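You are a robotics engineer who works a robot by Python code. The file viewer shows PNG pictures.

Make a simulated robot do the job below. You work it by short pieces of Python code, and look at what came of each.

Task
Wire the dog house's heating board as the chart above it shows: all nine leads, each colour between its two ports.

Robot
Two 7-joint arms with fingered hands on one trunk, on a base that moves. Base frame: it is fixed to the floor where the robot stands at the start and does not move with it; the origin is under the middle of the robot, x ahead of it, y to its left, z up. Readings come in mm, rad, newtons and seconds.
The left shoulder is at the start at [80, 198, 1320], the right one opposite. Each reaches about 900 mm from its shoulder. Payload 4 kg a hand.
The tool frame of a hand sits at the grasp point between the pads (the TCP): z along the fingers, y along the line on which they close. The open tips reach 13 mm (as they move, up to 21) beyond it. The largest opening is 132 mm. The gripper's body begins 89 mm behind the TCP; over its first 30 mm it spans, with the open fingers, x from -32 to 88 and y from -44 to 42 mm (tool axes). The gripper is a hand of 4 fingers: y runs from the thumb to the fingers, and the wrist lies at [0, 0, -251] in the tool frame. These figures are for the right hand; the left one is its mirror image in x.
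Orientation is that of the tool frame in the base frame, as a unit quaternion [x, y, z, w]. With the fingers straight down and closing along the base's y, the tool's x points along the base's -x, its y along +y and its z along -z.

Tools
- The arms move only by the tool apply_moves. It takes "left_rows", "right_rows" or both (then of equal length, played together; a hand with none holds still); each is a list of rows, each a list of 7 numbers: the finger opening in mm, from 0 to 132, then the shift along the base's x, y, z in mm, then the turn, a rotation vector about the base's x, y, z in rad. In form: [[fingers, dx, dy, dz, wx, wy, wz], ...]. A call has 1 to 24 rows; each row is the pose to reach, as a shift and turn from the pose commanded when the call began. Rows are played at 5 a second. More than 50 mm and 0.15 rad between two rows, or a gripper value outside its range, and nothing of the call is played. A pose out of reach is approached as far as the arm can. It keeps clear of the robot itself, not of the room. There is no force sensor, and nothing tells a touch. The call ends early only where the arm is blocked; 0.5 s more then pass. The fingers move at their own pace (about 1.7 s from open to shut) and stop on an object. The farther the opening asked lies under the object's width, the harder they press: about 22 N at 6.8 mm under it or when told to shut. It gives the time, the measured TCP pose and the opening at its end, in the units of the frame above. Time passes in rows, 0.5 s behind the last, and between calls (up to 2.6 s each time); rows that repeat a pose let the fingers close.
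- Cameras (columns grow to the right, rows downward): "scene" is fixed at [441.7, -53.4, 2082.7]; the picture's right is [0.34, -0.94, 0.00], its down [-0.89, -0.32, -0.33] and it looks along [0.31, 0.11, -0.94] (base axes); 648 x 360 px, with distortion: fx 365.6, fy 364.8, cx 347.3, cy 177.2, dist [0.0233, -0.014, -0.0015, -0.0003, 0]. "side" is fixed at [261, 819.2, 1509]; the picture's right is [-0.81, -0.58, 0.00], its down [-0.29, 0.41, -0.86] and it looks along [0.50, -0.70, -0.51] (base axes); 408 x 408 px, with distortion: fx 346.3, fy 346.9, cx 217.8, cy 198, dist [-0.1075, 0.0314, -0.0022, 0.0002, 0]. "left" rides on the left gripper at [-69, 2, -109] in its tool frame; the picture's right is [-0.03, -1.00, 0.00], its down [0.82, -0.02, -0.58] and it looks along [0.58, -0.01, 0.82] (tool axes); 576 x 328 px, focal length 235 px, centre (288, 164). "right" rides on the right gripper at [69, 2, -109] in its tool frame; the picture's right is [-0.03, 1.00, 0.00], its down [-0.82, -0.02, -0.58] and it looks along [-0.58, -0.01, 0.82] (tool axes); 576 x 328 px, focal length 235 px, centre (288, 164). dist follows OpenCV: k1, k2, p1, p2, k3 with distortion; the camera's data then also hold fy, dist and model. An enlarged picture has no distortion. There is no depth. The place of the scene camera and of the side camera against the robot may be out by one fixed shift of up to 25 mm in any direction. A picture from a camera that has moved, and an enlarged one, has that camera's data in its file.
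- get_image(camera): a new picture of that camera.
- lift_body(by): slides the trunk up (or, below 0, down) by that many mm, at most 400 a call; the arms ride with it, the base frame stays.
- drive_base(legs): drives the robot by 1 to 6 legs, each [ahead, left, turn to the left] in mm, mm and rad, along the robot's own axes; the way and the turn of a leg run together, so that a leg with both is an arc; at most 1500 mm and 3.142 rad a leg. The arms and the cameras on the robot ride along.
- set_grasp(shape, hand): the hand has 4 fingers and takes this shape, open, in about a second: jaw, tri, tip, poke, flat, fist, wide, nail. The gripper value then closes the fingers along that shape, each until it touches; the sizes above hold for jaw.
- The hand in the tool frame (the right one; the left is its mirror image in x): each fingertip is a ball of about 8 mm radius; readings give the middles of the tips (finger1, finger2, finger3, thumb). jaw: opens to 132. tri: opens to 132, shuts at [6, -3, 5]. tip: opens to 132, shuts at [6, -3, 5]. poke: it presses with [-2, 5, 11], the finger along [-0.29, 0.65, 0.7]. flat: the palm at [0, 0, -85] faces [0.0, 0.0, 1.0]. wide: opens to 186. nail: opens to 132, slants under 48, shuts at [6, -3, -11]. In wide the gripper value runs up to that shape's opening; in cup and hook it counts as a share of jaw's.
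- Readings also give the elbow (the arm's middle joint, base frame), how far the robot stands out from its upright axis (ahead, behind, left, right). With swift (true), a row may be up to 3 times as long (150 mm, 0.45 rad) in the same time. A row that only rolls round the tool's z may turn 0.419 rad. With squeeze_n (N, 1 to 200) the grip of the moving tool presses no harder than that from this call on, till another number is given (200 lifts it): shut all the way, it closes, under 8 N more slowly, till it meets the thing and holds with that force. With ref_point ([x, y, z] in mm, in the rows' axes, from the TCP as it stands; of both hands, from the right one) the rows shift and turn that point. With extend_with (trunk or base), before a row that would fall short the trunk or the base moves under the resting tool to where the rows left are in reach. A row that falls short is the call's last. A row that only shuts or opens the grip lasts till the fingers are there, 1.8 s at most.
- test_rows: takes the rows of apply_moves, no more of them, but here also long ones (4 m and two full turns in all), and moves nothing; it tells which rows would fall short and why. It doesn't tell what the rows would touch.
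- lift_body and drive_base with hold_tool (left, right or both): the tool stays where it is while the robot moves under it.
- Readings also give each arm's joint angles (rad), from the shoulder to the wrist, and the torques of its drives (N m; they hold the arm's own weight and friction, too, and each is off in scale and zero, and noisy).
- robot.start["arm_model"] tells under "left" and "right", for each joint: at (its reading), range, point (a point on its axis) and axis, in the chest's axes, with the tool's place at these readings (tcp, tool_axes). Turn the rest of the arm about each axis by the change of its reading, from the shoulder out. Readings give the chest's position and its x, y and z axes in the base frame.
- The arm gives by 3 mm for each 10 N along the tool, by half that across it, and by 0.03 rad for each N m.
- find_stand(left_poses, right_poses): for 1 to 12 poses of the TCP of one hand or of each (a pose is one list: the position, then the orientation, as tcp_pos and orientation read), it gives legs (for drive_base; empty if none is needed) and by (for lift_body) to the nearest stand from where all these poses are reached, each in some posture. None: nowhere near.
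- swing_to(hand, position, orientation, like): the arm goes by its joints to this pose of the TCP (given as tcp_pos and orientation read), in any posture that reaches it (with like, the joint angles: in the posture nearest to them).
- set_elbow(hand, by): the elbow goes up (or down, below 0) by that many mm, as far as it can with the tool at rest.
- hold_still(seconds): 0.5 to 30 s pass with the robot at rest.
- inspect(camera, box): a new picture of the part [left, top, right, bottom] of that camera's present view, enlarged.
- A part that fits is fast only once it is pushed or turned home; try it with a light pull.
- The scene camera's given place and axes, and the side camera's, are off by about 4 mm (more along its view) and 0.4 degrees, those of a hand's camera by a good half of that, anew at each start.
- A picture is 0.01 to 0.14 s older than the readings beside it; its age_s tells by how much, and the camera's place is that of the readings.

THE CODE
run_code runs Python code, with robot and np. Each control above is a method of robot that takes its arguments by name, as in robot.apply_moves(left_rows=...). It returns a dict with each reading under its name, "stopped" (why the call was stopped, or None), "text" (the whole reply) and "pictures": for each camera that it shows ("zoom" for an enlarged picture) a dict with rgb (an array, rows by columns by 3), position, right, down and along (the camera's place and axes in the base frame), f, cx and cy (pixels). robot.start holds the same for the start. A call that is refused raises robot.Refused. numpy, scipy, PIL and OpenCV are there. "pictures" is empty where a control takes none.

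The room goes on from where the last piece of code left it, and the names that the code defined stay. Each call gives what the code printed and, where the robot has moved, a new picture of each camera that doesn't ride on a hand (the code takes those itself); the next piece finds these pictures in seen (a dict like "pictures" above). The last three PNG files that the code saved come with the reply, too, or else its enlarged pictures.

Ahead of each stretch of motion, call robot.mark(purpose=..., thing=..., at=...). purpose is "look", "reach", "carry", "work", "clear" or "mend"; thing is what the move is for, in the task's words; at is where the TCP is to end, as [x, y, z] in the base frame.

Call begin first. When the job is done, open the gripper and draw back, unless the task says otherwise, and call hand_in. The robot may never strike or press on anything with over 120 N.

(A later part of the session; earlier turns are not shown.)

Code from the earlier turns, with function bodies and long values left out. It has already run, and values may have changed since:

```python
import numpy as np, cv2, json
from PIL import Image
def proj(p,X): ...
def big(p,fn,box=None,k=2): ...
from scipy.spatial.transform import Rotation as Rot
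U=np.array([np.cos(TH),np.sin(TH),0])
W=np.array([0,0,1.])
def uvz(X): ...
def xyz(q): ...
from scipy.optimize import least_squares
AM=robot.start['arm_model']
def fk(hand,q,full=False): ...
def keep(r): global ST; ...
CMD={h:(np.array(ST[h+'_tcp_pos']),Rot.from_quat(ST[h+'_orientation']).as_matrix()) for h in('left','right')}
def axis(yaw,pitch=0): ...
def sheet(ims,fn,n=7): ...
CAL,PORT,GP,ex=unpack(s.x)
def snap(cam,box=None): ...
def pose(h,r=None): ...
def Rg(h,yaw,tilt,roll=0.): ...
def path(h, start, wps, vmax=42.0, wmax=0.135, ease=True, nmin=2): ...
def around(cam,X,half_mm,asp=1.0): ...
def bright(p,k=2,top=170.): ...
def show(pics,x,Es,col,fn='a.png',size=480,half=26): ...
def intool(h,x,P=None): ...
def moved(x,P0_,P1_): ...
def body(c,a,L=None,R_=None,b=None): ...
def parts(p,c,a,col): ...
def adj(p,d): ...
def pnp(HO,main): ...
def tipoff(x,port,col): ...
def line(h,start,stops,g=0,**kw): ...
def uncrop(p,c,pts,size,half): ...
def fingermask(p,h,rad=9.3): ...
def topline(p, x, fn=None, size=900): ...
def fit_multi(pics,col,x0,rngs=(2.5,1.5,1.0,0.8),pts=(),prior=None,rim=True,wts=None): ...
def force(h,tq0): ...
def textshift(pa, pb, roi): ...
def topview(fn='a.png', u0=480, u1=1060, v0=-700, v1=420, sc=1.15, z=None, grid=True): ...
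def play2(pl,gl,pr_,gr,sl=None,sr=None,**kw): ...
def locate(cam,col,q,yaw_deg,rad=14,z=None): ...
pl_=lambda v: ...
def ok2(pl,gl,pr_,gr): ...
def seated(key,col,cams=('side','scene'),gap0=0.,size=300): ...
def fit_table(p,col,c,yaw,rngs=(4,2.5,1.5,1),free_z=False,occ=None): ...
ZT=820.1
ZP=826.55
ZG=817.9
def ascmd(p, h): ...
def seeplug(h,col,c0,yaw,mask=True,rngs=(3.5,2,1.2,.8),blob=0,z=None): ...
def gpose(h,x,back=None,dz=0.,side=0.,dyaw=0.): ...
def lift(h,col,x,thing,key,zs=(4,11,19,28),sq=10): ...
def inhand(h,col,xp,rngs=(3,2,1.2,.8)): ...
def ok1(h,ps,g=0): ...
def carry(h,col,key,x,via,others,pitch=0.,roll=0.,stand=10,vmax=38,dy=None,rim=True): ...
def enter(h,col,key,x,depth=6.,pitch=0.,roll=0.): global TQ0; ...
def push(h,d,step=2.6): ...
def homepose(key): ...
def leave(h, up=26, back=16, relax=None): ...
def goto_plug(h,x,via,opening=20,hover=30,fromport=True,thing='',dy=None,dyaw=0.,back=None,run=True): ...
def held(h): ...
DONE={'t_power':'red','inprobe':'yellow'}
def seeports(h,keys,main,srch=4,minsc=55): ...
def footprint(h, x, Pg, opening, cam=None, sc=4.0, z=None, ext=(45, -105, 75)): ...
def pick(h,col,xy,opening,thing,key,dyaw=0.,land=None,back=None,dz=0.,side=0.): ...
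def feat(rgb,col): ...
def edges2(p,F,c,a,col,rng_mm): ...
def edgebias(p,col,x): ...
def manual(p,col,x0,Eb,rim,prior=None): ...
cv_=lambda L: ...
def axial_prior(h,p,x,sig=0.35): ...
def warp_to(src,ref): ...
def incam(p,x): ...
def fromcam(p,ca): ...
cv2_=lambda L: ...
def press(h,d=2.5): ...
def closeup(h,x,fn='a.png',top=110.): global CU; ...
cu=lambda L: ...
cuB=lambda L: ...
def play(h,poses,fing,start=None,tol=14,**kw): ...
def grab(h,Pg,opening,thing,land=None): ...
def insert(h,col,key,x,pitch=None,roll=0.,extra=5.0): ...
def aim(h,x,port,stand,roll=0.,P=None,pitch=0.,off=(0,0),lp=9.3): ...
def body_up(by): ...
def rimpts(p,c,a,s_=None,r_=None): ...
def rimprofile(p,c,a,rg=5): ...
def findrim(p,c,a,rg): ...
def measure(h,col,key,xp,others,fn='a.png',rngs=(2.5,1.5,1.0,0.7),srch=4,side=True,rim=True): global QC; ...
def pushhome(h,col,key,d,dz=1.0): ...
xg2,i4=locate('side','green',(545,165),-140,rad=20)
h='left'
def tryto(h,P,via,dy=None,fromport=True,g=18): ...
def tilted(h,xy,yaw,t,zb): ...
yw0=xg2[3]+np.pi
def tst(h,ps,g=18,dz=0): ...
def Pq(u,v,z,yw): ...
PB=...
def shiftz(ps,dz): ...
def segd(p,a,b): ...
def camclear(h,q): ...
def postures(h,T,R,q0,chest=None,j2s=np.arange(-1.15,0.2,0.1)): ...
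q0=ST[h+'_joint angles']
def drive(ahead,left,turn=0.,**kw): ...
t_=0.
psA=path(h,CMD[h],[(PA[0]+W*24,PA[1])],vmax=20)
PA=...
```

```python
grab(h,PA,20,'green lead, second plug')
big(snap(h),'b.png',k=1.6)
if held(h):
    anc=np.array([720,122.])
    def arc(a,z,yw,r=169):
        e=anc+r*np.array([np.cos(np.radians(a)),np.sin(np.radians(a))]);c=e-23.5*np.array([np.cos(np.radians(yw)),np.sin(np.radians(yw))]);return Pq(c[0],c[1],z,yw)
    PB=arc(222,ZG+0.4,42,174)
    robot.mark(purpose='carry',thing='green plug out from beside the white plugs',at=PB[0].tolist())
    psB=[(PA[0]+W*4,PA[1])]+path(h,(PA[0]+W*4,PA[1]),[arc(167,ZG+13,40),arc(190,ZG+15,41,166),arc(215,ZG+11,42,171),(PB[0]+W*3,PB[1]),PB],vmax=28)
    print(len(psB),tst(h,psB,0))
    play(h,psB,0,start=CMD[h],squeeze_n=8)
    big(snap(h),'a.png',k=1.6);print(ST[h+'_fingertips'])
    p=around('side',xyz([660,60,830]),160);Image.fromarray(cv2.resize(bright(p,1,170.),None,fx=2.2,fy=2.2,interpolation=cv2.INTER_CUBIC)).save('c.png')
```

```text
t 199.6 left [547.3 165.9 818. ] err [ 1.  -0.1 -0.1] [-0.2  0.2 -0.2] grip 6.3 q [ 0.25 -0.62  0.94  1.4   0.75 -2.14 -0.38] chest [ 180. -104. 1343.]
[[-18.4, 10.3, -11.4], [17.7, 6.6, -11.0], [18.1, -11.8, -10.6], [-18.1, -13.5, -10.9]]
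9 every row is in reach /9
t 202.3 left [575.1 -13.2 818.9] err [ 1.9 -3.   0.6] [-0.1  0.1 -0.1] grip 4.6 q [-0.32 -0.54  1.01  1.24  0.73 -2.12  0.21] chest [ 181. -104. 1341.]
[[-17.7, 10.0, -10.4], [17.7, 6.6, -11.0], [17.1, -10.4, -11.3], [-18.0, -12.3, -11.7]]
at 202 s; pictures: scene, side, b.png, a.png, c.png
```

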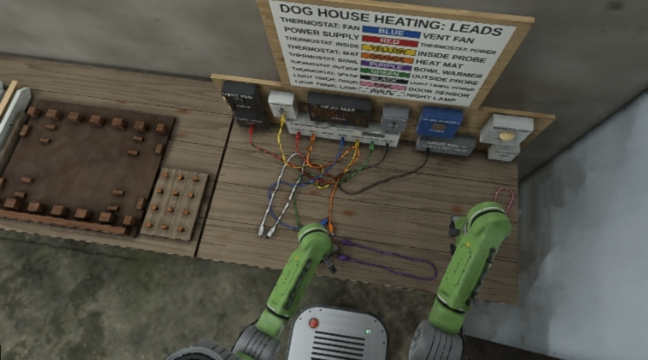

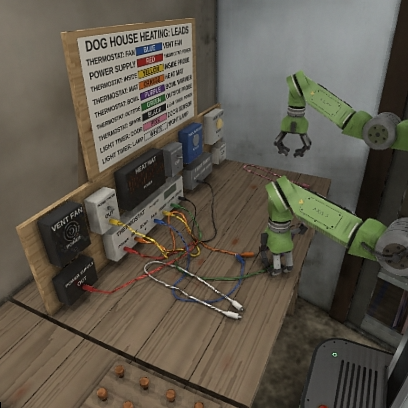

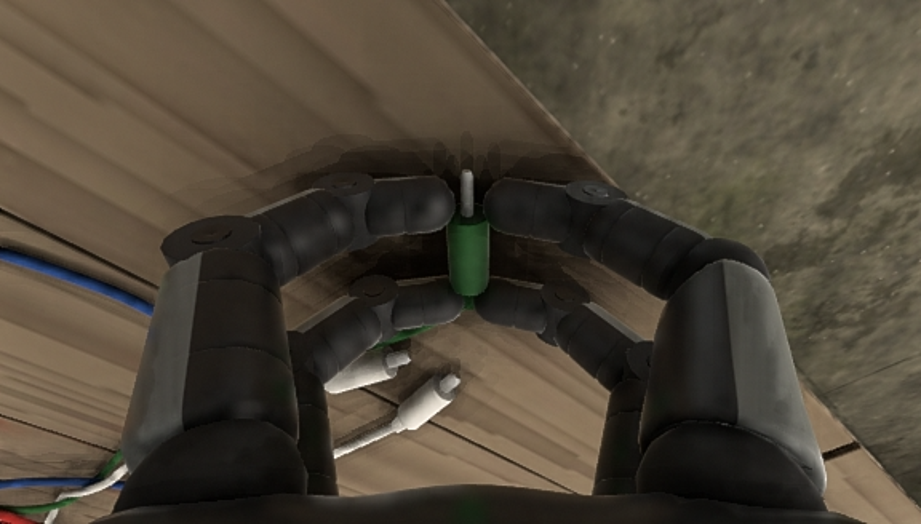

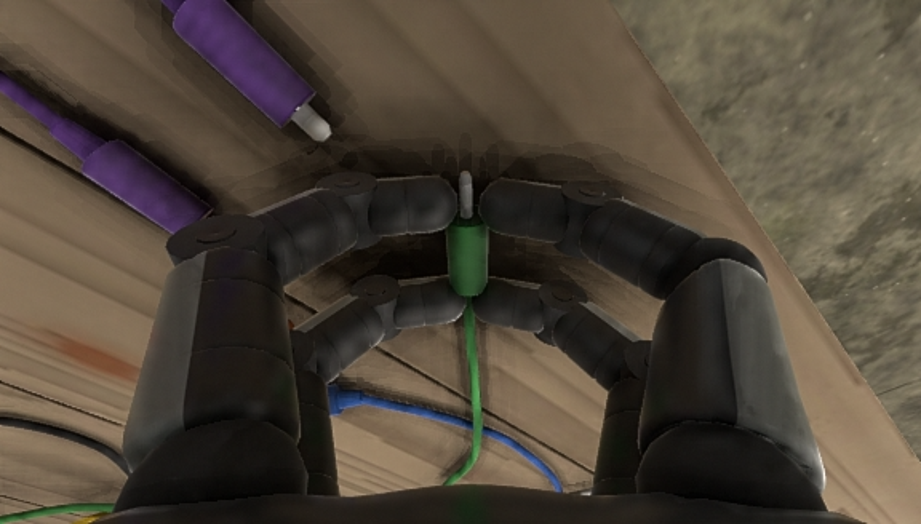

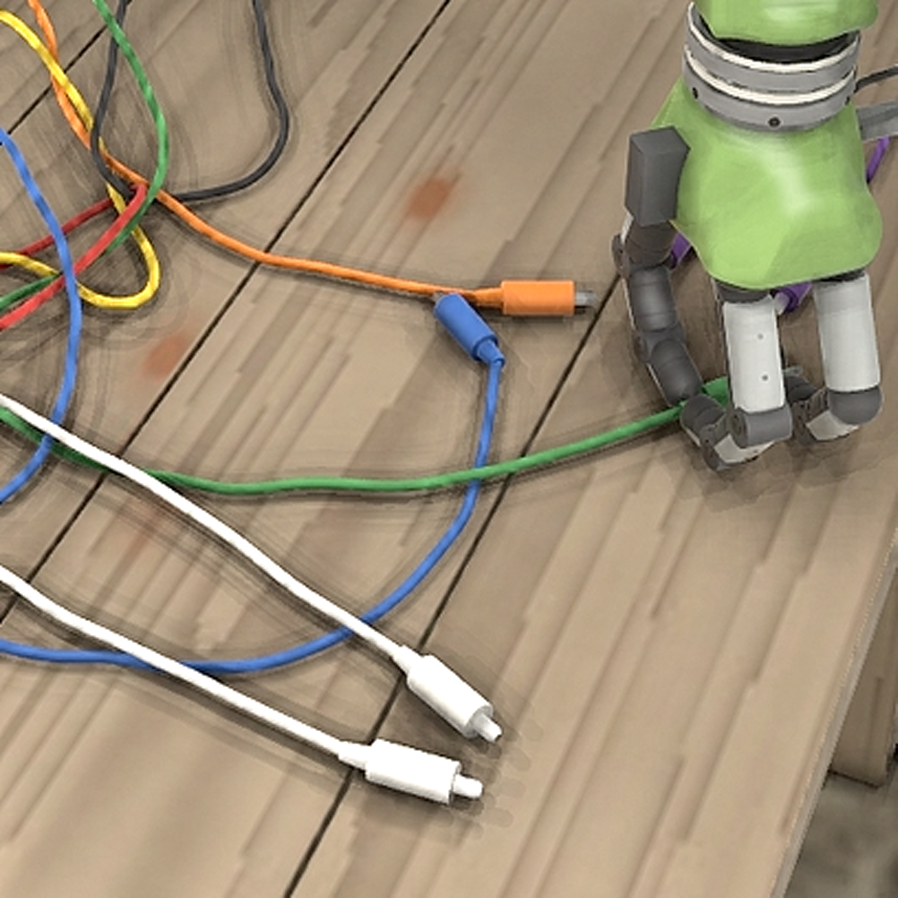

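```python
xs=np.r_[PB[0][:2],ZP,np.radians(-138),0]
Pg=gpose(h,xs);T0,R0=CMD[h]
robot.mark(purpose='clear',thing='green plug, to grip it from the cord side',at=(T0+W*28).tolist())
robot.mark(purpose='reach',thing='green lead, second plug',at=Pg[0].tolist())
ps=[(T0,R0),(T0+W*3,R0),(T0+W*16,R0)]
fr=np.array([.05,.15,.27,.39,.51,.63,.75,.87,.96,1.])
ps+=[(np.r_[(T0+(Pg[0]-T0)*f_)[:2],ZG+30],Rg(h,np.radians(42-180*f_),0)) for f_ in fr]
print(tst(h,ps+[Pg],20))
try:
    ok=play(h,ps,20,start=CMD[h])
except robot.Refused as e:
    print('refused',e);ok=False
if ok:
    xy,im=seeplug(h,'green',xs[:3],xs[3],blob=10)
    fp=footprint(h,xy,gpose(h,xy),20)
    sheet([cv2.resize(im,(600,600)),fp],'a.png')
```

```text
every row is in reach /14
refused row 4 steps farther than a row can; nothing moved
at 202 s; pictures: scene, side
```

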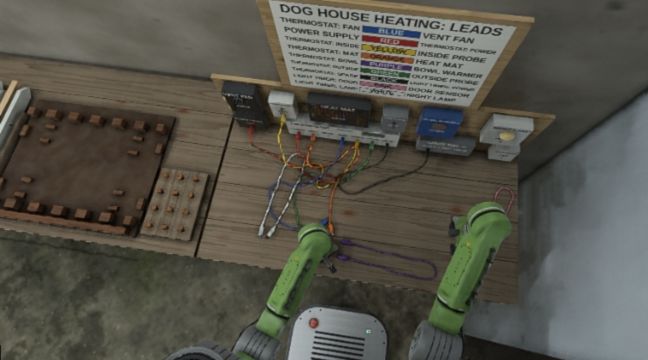

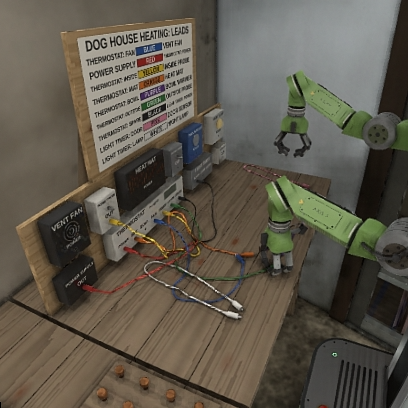

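```python
Th=np.r_[Pg[0][:2],ZG+30]
ps=[(T0,R0),(T0+W*3,R0),(T0+W*17,R0),(np.r_[(T0+(Th-T0)*.4)[:2],ZG+28],Rg(h,np.radians(35),0)),(Th,Rg(h,np.radians(27),0))]
ps+=[(Th,Rg(h,np.radians(a),0)) for a in(11,-10,-32,-54,-76,-98,-118,-132,-138)]
try:
    ok=play(h,ps,20,start=CMD[h])
except robot.Refused as e:
    print('refused',e);ok=False
if ok:
    xy,im=seeplug(h,'green',xs[:3],xs[3],blob=10)
    fp=footprint(h,xy,gpose(h,xy),20)
    sheet([cv2.resize(im,(600,600)),fp],'a.png')
```

```text
t 206.1 left [601.5  13.4 847. ] err [ 0.  -1.9 -0.9] [-0.2  0.3 -0.1] grip 19.0 q [-0.22 -0.27  0.64  1.53  0.95 -2.45 -2.81] chest [ 180. -105. 1338.]
left green [564.   -5.7 826.6] [-130.6    0. ] res 0.11 79 tool (array([41.8,  9.5, 21.3]), array([-7.4, -0. ]))
at 206 s; pictures: scene, side, a.png
```

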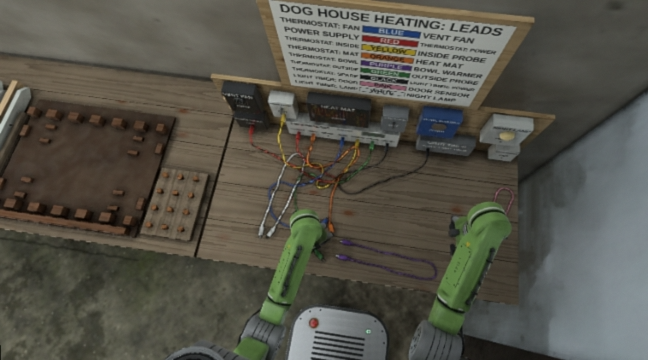

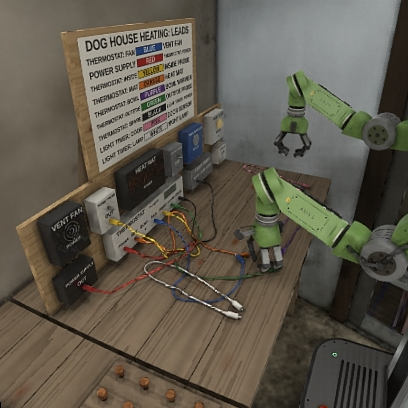

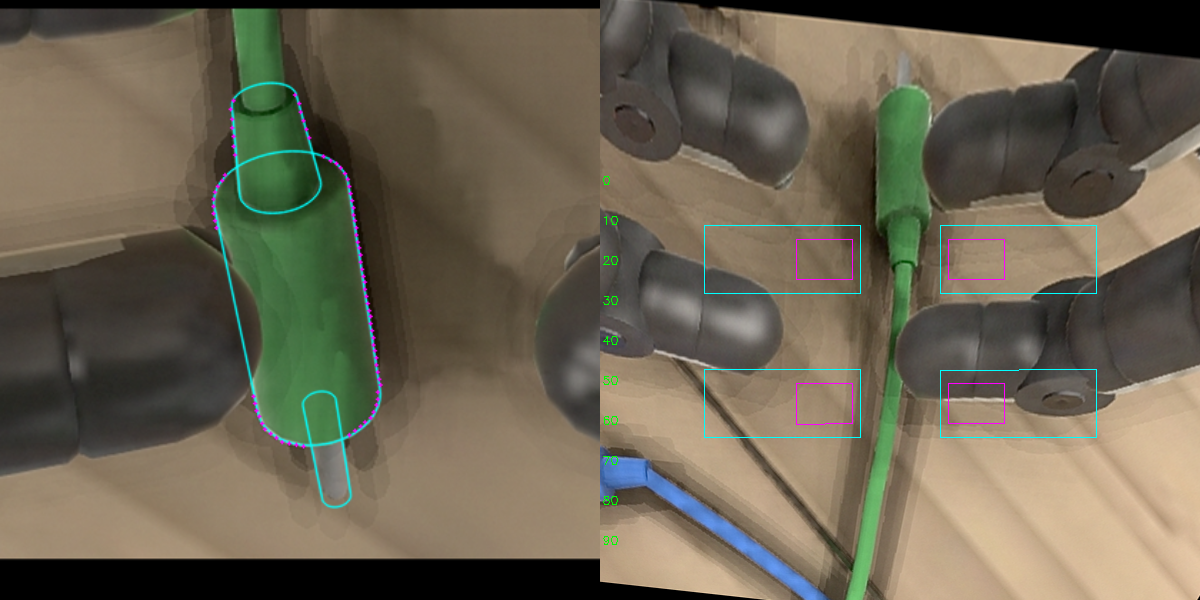

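```python
x=pick(h,'green',xy,20,'green lead, second plug','outprobe',dyaw=-3)
```

```text
t 208.7 left [589.   21.1 817.2] err [-0.5 -1.4 -0.7] [-0.1 -0.1 -0.2] grip 0.5 q [-0.21 -0.29  0.56  1.56  0.85 -2.31 -2.84] chest [ 180. -105. 1338.]
[[-18.2, 7.7, -10.0], [18.3, 10.0, -11.1], [18.2, -8.7, -10.4], [-18.1, -7.9, -9.5]]
left green [562.1  -4.8 826.6] [-134.3    0. ] res 0.07 62 tool (array([38.7,  0.9, -8.7]), array([ 0.6, -0. ]))
t 209.9 left [590.3  20.9 846.2] err [ 0.8 -1.6  0.3] [-0.2 -0.2 -0.2] grip 0.1 q [-0.21 -0.32  0.66  1.56  0.94 -2.44 -2.76] chest [ 180. -105. 1338.]
[[-18.0, 6.2, -11.3], [18.0, 9.1, -10.8], [17.9, -9.4, -12.4], [-17.9, -6.8, -10.9]]
in hand (array([39.2,  0.6, -7.8]), array([ 0.3, -0.1])) [-1.339e+02  1.000e-01] 62
at 210 s; pictures: scene, side, b.png, a.png
```

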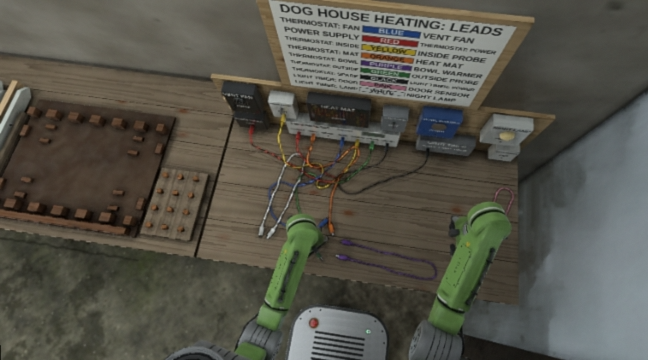

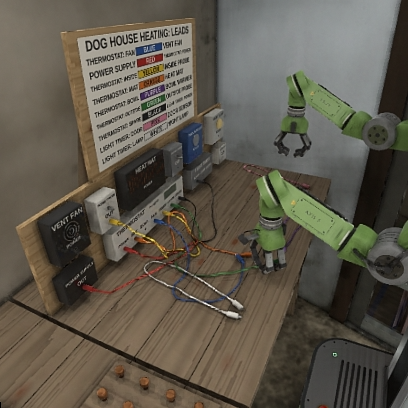

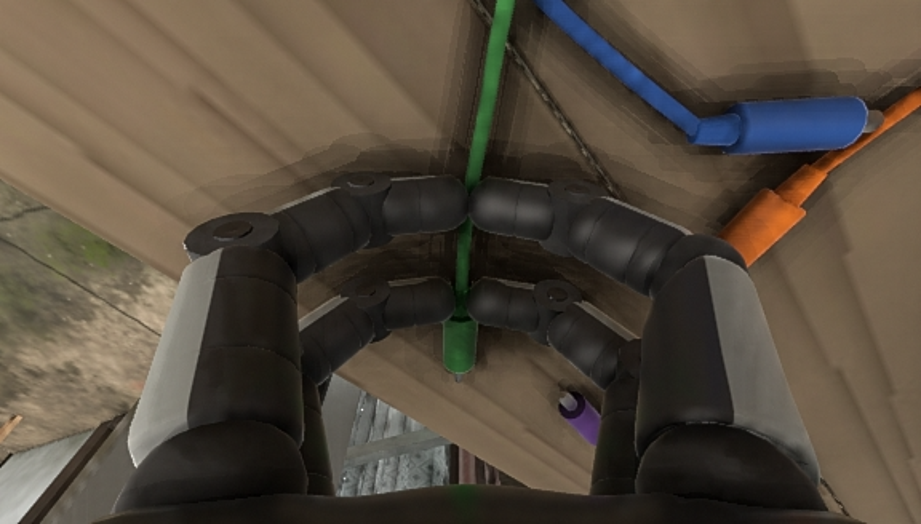

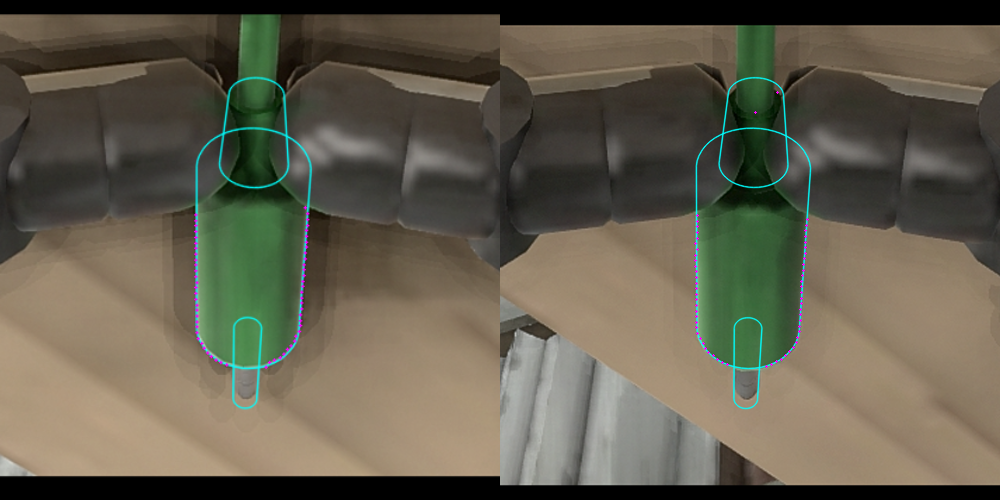

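```python
P_=CMD[h]
ps=path(h,P_,[Pq(622,5,905,-100),Pq(690,-70,945,-42)],vmax=34,wmax=0.135)
robot.mark(purpose='carry',thing='green lead to outside probe',at=(PORT['outprobe']-U*50-W*7).tolist())
if ok1(h,ps) and play(h,ps,0,start=P_):
    drive(127,-34)
    x=moved(x,P_,CMD[h]);x,im=inhand(h,'green',x)
    p=around('side',xyz([780,40,850]),230);sheet([cv2.resize(bright(p,1,170.),(800,800),interpolation=cv2.INTER_CUBIC),cv2.resize(im,(400,400))],'a.png')
```

```text
t 212.9 left [690.4 -72.2 945.2] err [ 0.4 -2.2  0.2] [0.3 0.3 0.3] grip 0.1 q [-0.36 -0.04  1.16  0.78  0.95 -2.46 -0.98] chest [ 182. -105. 1338.]
None [326.3, -72.7, 0.204] [ 309. -139. 1339.] [('left', array([ 817.3, -106.1,  945.1])), ('right', array([ 767.3, -450.6, 1007.6]))]
in hand (array([39.1,  0.3, -7.7]), array([-0.4,  1.2])) [-41.7  -1.3] 62
Traceback (most recent call last):
  File "code137", line 7, in <module>
    p=around('side',xyz([780,40,850]),230);sheet([cv2.resize(bright(p,1,170.),(800,800),interpolation=cv2.INTER_CUBIC),cv2.resize(im,(400,400))],'a.png')
                                           ~~~~~^^^^^^^^^^^^^^^^^^^^^^^^^^^^^^^^^^^^^^^^^^^^^^^^^^^^^^^^^^^^^^^^^^^^^^^^^^^^^^^^^^^^^^^^^^^^^^^^^^^^^^^^^
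  File "code19", line 76, in sheet
    for i,m in enumerate(ims):S_[i//n*h:i//n*h+h,i%n*w:i%n*w+w]=m
                              ~~^^^^^^^^^^^^^^^^^^^^^^^^^^^^^^^
ValueError: could not broadcast input array from shape (400,400,3) into shape (800,800,3)
at 218 s; pictures: scene, side, 937_zoom.png, 939_zoom.png
```

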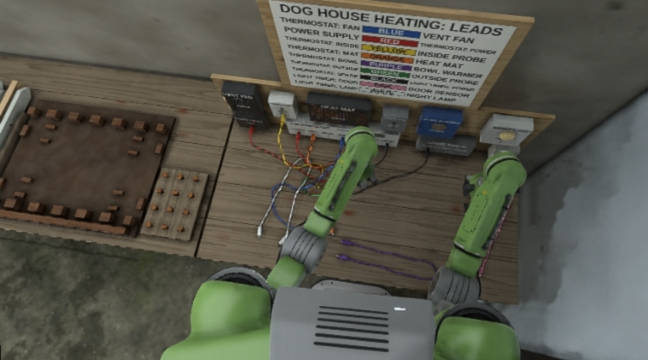

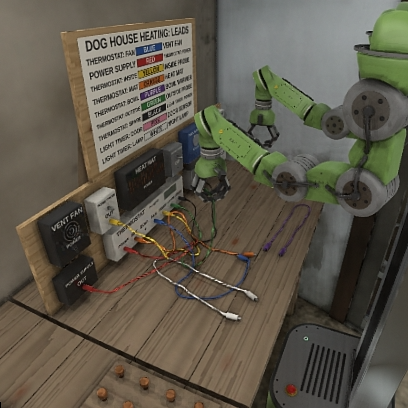

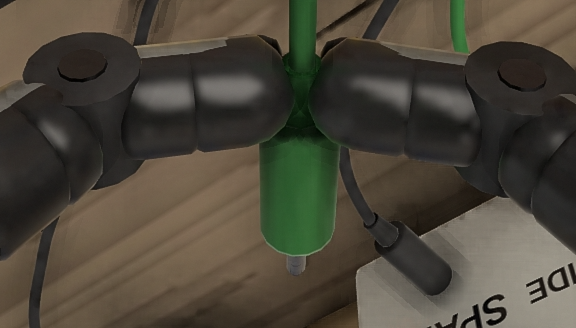

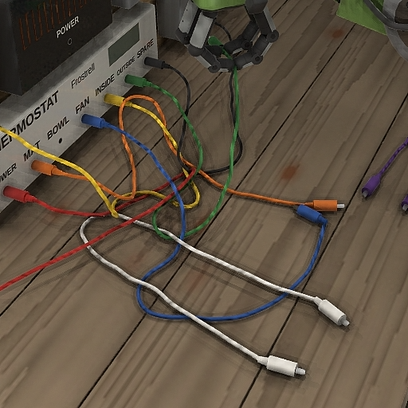

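```python
xm=carry(h,'green','outprobe',x,[],['outprobe'],pitch=np.radians(0),vmax=26)
```

```text
t 220.7 left [ 911.2 -194.1  975.4] err [ 1.3  1.3 -1.2] [-0.3  0.1  0.1] grip 0.1 q [-0.45  0.62  0.78  0.35  0.74 -2.15 -0.38] chest [ 311. -138. 1339.]
[[-18.0, 6.2, -11.3], [18.0, 9.1, -10.8], [18.2, -8.6, -12.5], [-17.9, -6.8, -10.9]]
  mat 84 [-1.9  1.6];  outprobe 103 [1.1 1.4]; cam [-1.9 -1.3  0.3] [-0.    0.09  0.08] 0.4
plug [ 951.2 -196.8  983.1] [ 0.5 -1.1] tool (array([41.5,  0.9, -5.6]), array([-1.2,  2.3])) tip [-7.57 -0.14 -2.52]
at 221 s; pictures: scene, side, a.png
```

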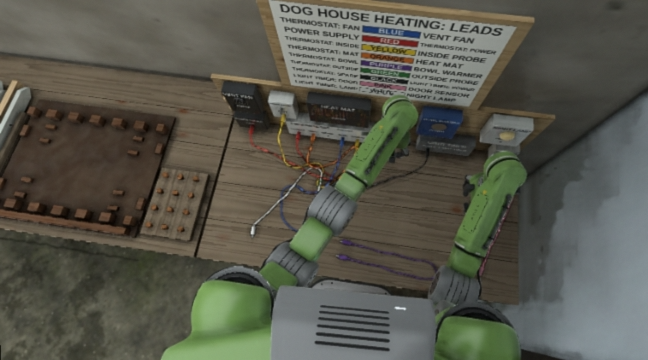

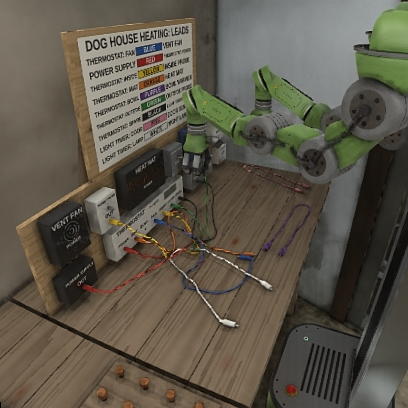

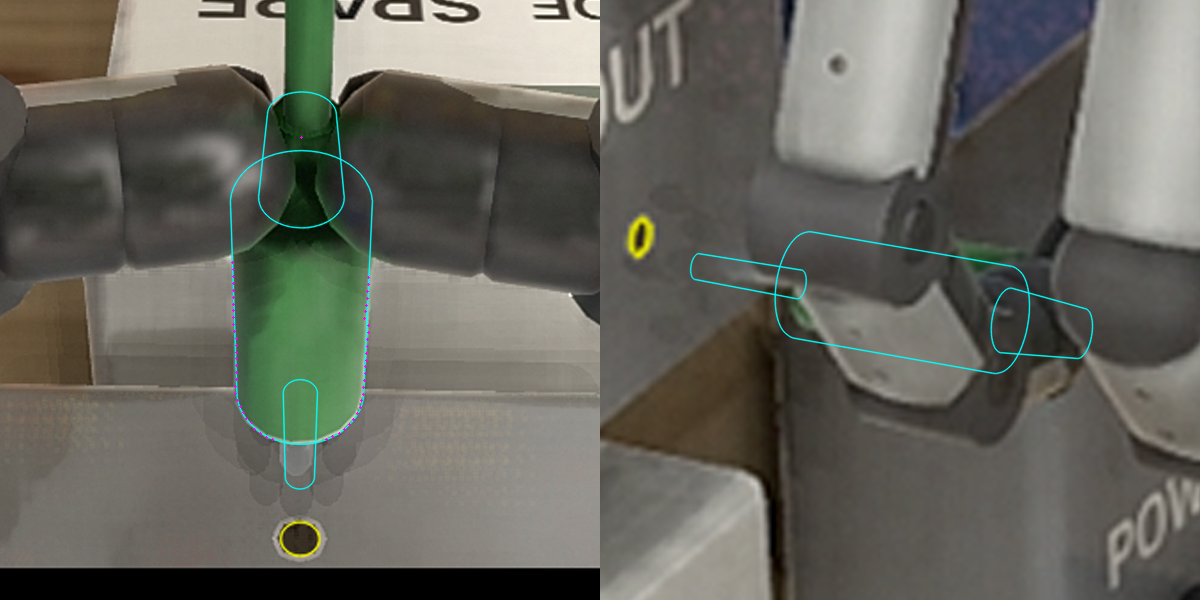

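```python
q2=around('side',xm[:3]+U*6,22)
im=bright(q2,1,150.).copy();k=900/im.shape[1];im=cv2.resize(im,None,fx=k,fy=k,interpolation=cv2.INTER_CUBIC)
los=xm[:3]-QC['position'];los/=np.linalg.norm(los)
for d_,colr in((0,(0,255,255)),(-3,(255,0,255))):
    c=xm[:3]+los*d_
    for Hh in parts(q2,c,axis(xm[3],xm[4]),'green')[::2]:cv2.polylines(im,[np.int32((np.array(Hh)+0.5)*k*16)],True,colr,1,cv2.LINE_AA,4)
H=proj(q2,PORT['outprobe'])[0];cv2.drawMarker(im,tuple(np.int32((H+.5)*k)),(255,255,0),cv2.MARKER_CROSS,9)
Image.fromarray(im).save('a.png');print(uvz(los),q2['rgb'].shape)
```

```text
[ 0.73481883  0.00649851 -0.67823231] (408, 408, 3)
at 221 s; pictures: a.png
```

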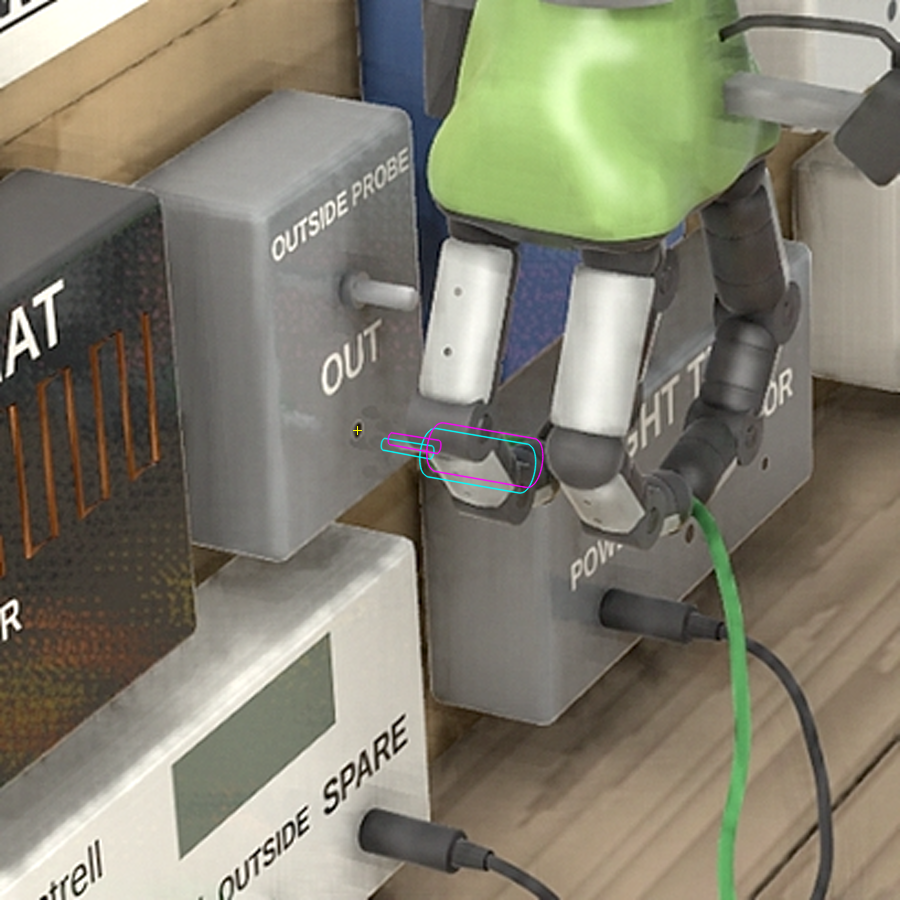

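```python
cpx=proj(q2,xm[:3]+U*8)[0];x0_,y0_=int(cpx[0])-45,int(cpx[1])-25;k=12
base=cv2.resize(bright(q2,1,150.)[y0_:y0_+50,x0_:x0_+95],None,fx=k,fy=k,interpolation=cv2.INTER_CUBIC);im=base.copy()
for d_,colr in((0,(0,255,255)),(-3,(255,0,255))):
    c=xm[:3]+los*d_
    for Hh in parts(q2,c,axis(xm[3],xm[4]),'green')[::2]:cv2.polylines(im,[np.int32((np.array(Hh)-[x0_,y0_]+0.5)*k*16)],True,colr,1,cv2.LINE_AA,4)
cv2.drawMarker(im,tuple(np.int32((H-[x0_,y0_]+.5)*k)),(255,255,0),cv2.MARKER_CROSS,9)
Image.fromarray(np.vstack([base,im])).save('a.png')
```

```text
at 221 s; pictures: a.png
```

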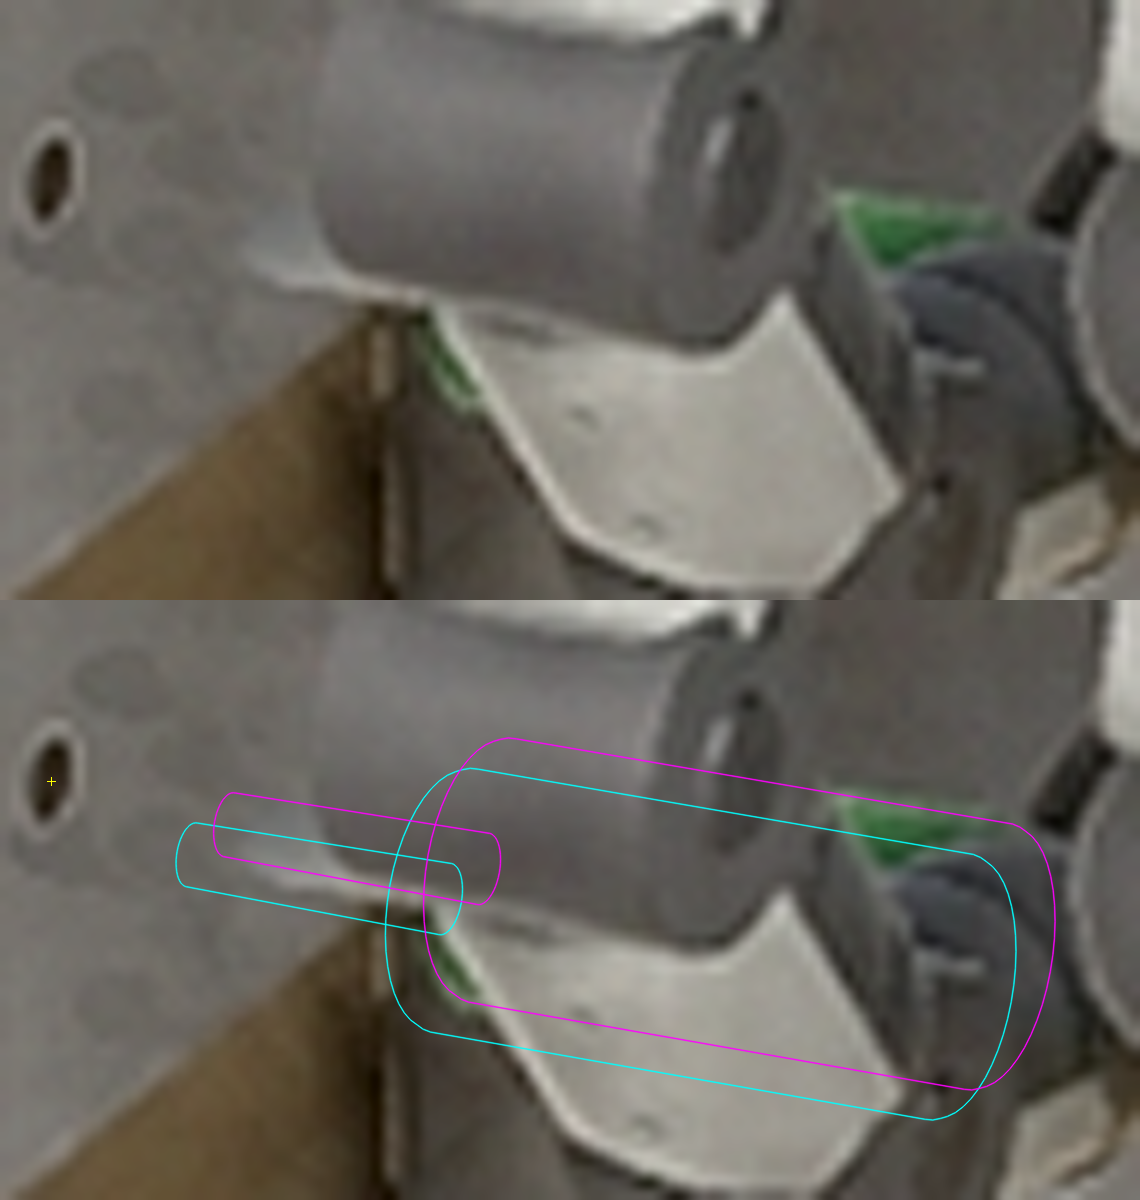

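```python
xm2=np.r_[xm[:3]-los*2.9,np.radians([-0.3,-2.2])];print(tipoff(xm2,PORT['outprobe'],'green'),intool(h,xm2,CMD[h]),uvz(pose(h)[0]-CMD[h][0]))
print(insert(h,'green','outprobe',xm2,pitch=0.))
```

```text
[-9.72 -0.56 -1.09] (array([39.4,  0.9, -7.7]), array([-0.4,  3.4])) [ 1.32266234  1.29970669 -1.22820459]
t 222.5 left [ 927.  -193.7  975.1] err [ 1.1  1.2 -0. ] [-0.2 -0.2 -0.1] grip 0.1 q [-0.45  0.64  0.73  0.38  0.69 -2.09 -0.42] chest [ 310. -139. 1338.]
[[-18.0, 6.2, -11.3], [18.0, 9.1, -10.8], [18.2, -8.6, -12.5], [-17.9, -6.8, -10.9]] force [1.1 0.1 0.5]
t 223.9 left [ 937.1 -194.5  974.3] err [-1.8  0.5 -1.8] [-0.1 -0.1 -0. ] grip 0.1 q [-0.44  0.73  0.64  0.35  0.66 -2.05 -0.45] chest [ 308. -140. 1338.]
force [ 8.8 -0.   1.6]
True
at 224 s; pictures: scene, side, a.png
```

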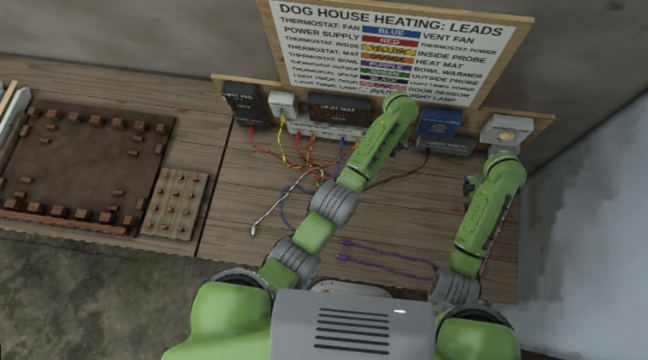

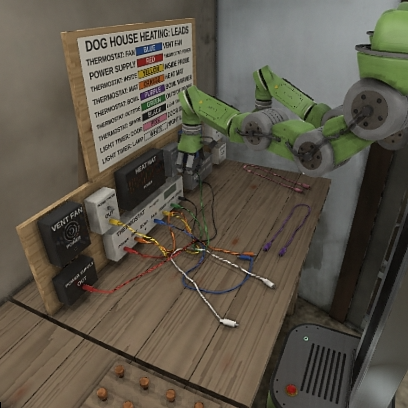

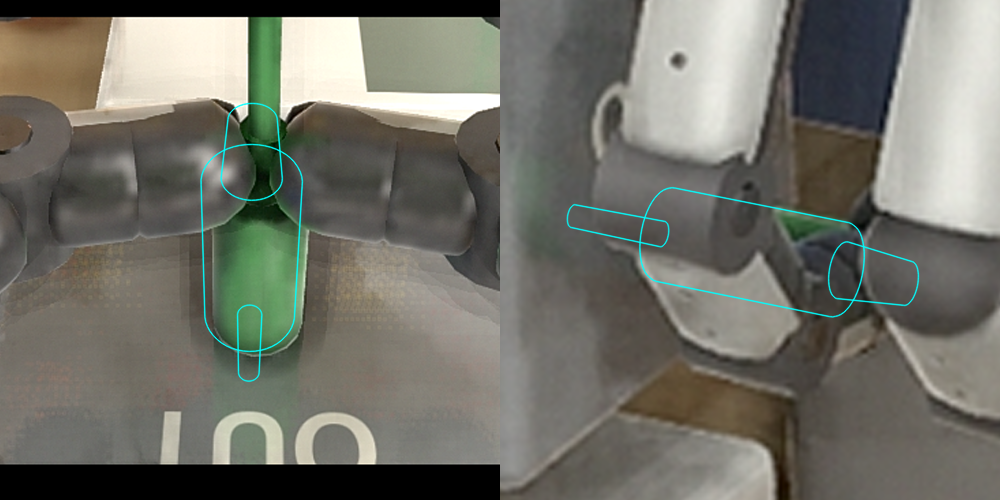

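```python
pa,pb=press(h,2.0)
topview('a.png')
p=around('side',xyz([750,60,830]),200);Image.fromarray(cv2.resize(bright(p,1,170.),None,fx=2.6,fy=2.6,interpolation=cv2.INTER_CUBIC)).save('b.png')
```

```text
t 224.5 left [ 937.2 -194.3  974.5] err [-3.7  0.7 -1.6] [-0.1 -0.1 -0. ] grip 0.1 q [-0.44  0.74  0.64  0.35  0.66 -2.05 -0.46] chest [ 307. -140. 1338.]
[[-18.0, 6.2, -11.3], [18.6, 9.8, -11.9], [18.2, -8.6, -12.5], [-17.9, -6.8, -10.9]] force [13.7  0.6 -0.1]
panel moved mm -0.25 (np.int64(0), np.int64(1), np.float32(0.99582684))
at 225 s; pictures: scene, side, a.png, b.png
```

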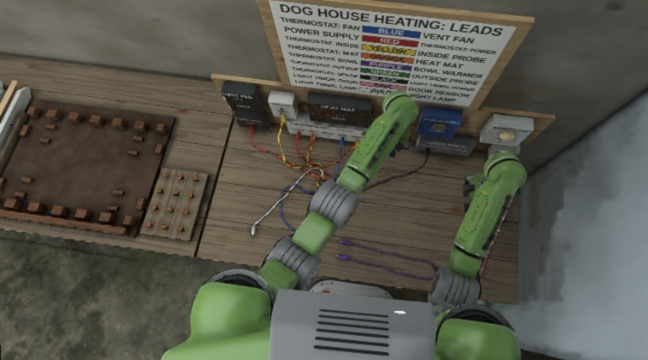

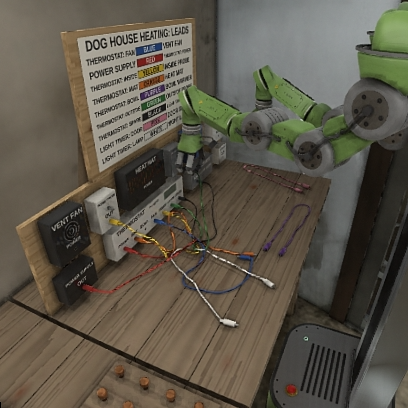

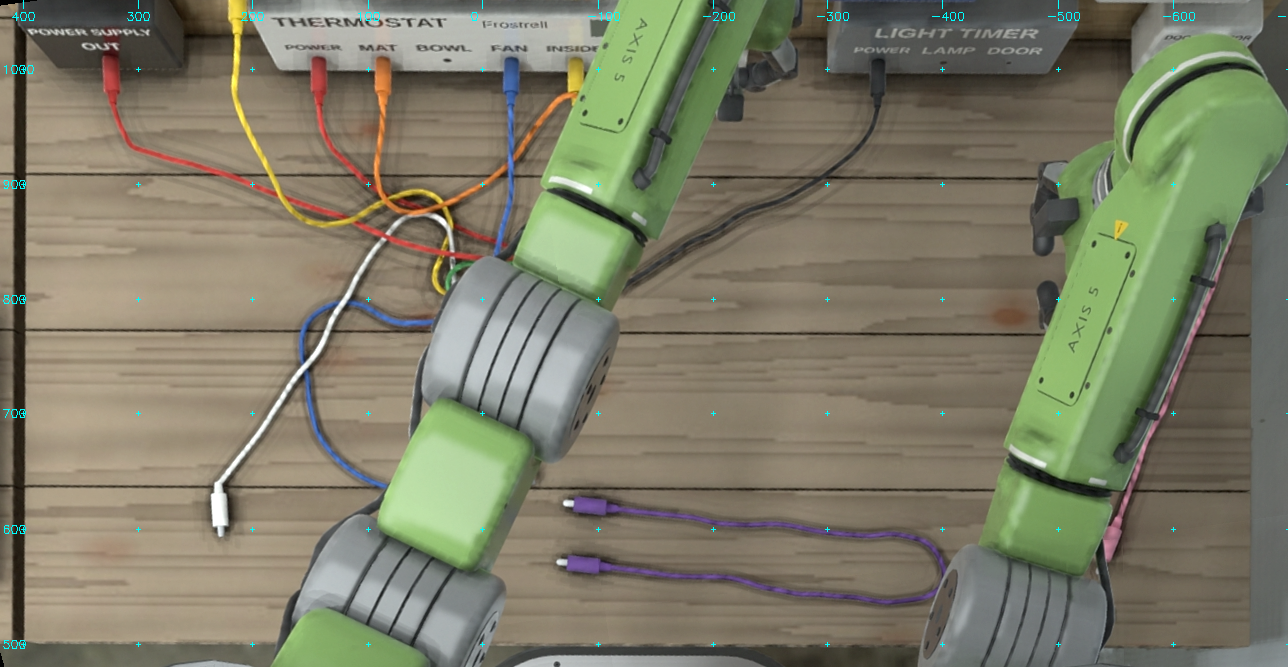

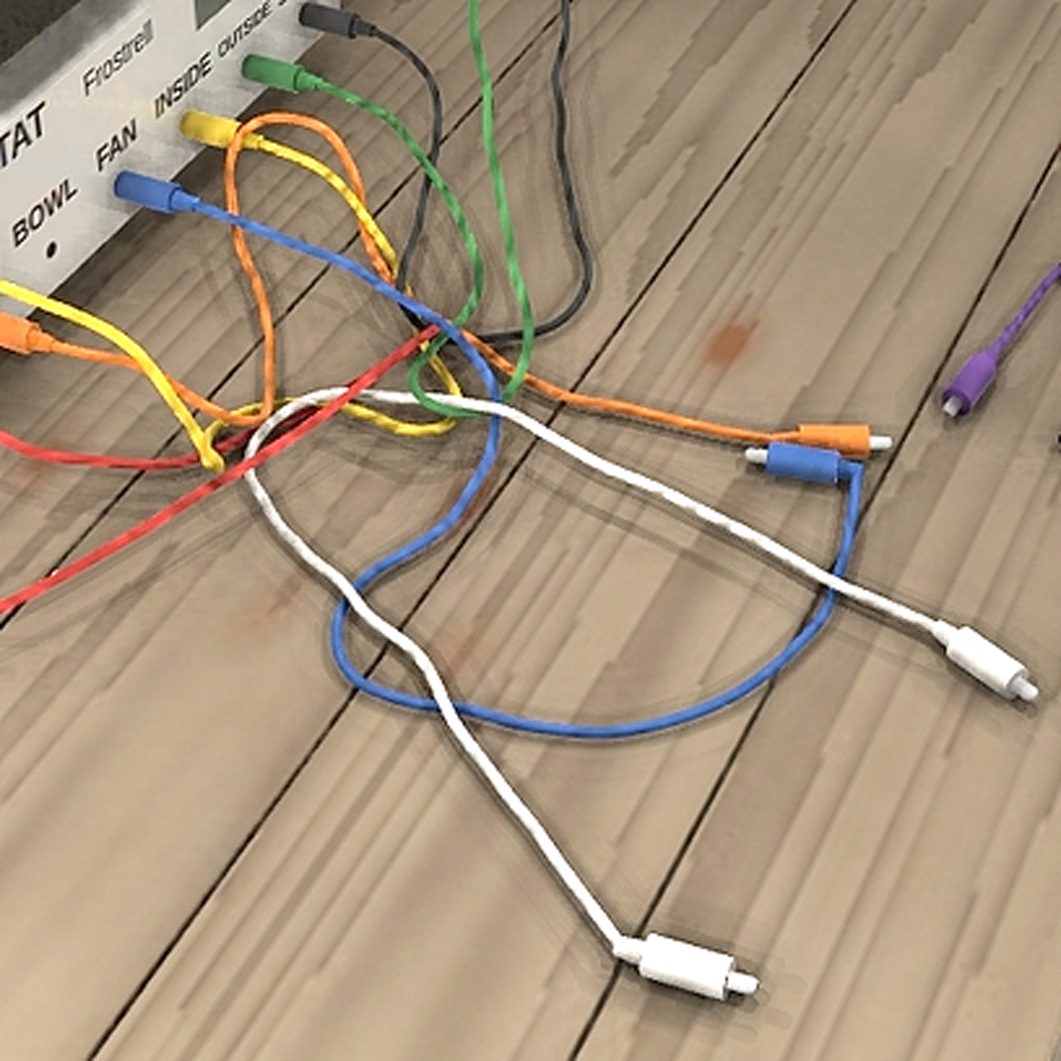

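```python
DONE['outprobe']='green'
def rect(cam,u0,u1,v0,v1,sc=3.,z=None,top=170.,step=20):
    z=ZT+2.2 if z is None else z
    vv,uu=np.meshgrid(np.arange(v1,v0,-1/sc),np.arange(u1,u0,-1/sc));X=xyz(np.stack([uu,vv,0*uu+z],-1).reshape(-1,3))
    if cam in('left','right'):p=ascmd(snap(cam),cam)
    else:p=around(cam,xyz([(u0+u1)/2,(v0+v1)/2,z]),0.62*max(u1-u0,v1-v0))
    m=proj(p,X).reshape(uu.shape+(2,)).astype(np.float32);im=cv2.remap(bright(p,1,top),m[...,0],m[...,1],cv2.INTER_CUBIC)
    for v_ in range(int(np.ceil(v0/step))*step,int(v1),step):
        x_=int((v1-v_)*sc);cv2.putText(im,str(v_),(x_-12,12),0,0.35,(0,255,255),1)
        for u_ in range(int(np.ceil(u0/step))*step,int(u1),step):cv2.drawMarker(im,(x_,int((u1-u_)*sc)),(0,255,255),cv2.MARKER_CROSS,3)
    for u_ in range(int(np.ceil(u0/step))*step,int(u1),step):cv2.putText(im,str(u_),(2,int((u1-u_)*sc)+4),0,0.35,(0,255,255),1)
    return im
Image.fromarray(rect('side',530,860,-110,190,sc=3.)).save('a.png')
xb2,i2=locate('side','blue',(668,-15),10,rad=22)
xo1,i3=locate('side','orange',(658,-35),-160,rad=20)
sheet([i2,i3],'b.png')
```

```text
side blue [666.  -17.1 826.4] 9.5 rms 0.12 105
side orange [657.9 -34.6 826.4] -156.9 rms 0.11 48
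at 225 s; pictures: a.png, b.png
```

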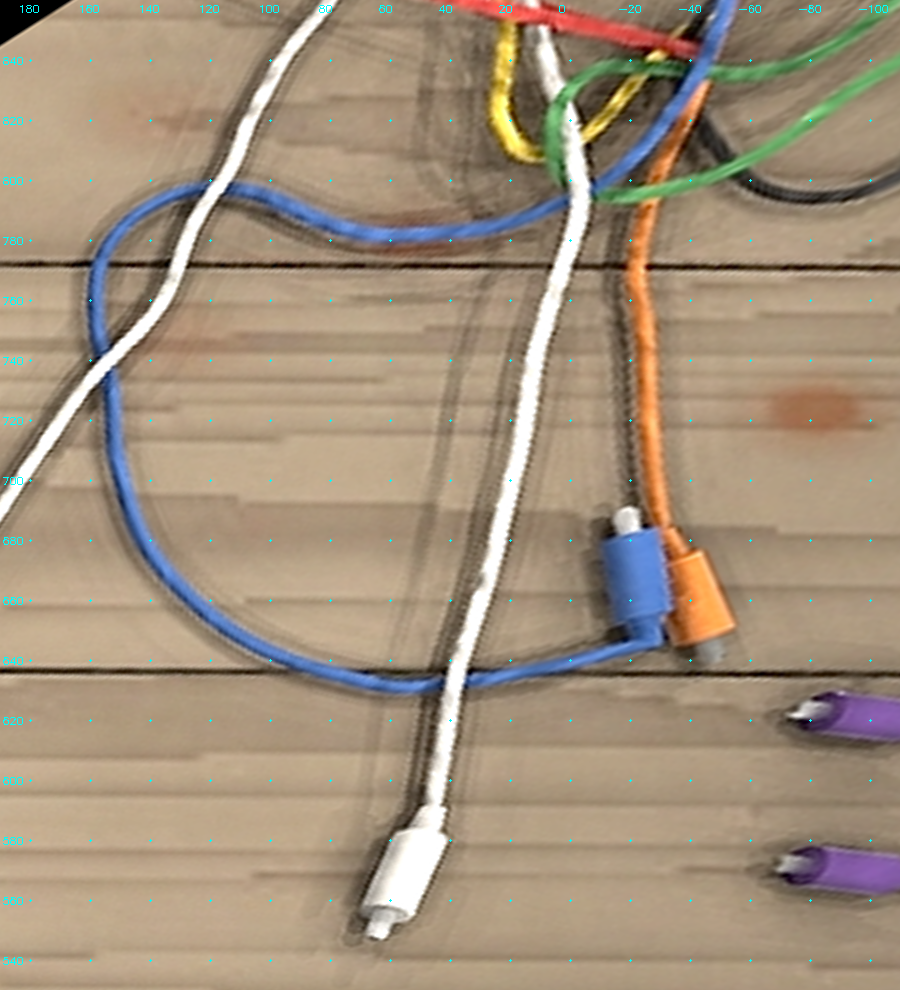

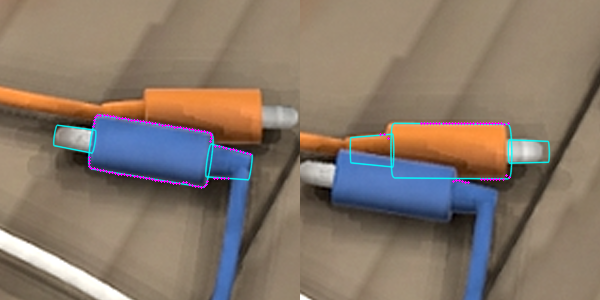

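```python
be=xb2[:3]-axis(xb2[3])*24;ywc=np.radians(-81)
xc=np.r_[be+axis(ywc)*4,ywc,0]          # a stand-in plug: gpose puts the front pair 20 mm behind it
Pg=gpose(h,xc)
pre,w0=leave(h,up=20,back=32)
ps=pre+path(h,pre[-1],[w0,Pq(840,-140,972,-14),Pq(765,-68,918,-40),Pq(690,-15,872,-64),(Pg[0]+W*30,Pg[1])],vmax=34)
print(len(ps),uvz(Pg[0]).round(),tst(h,ps+[Pg]))
robot.mark(purpose='clear',thing='green plug just seated',at=w0[0].tolist())
robot.mark(purpose='reach',thing='blue lead, by the cord at its second plug',at=Pg[0].tolist())
if play(h,ps,18,start=CMD[h]):
    xy,im=seeplug(h,'blue',xb2[:3],xb2[3])
    fp=footprint(h,xc,Pg,16);big(snap(h),'c.png',k=1.6)
    sheet([cv2.resize(im,(600,600)),fp],'a.png')
    sheet(seated('outprobe','green'),'b.png')
```

```text
16 [637.  12. 818.] every row is in reach /17
t 228.2 left [638.8  14.5 847.8] err [ 1.8  2.  -0.1] [0.1 0.1 0. ] grip 18.7 q [-0.18 -0.8   1.02  1.59  0.82 -2.27 -1.98] chest [ 308. -139. 1337.]
left blue [664.6 -19.2 826.6] [ 9.8 -0. ] res 0.04 69 tool (array([ 35.6, -22.3,  21.3]), array([-90.8,   0. ]))
outprobe green [('side', np.float64(-0.3), [-1.2, -0.3], 104), ('scene', np.float64(-0.3), [-0.7, -2.1], 102)]
at 228 s; pictures: scene, side, c.png, a.png, b.png
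```

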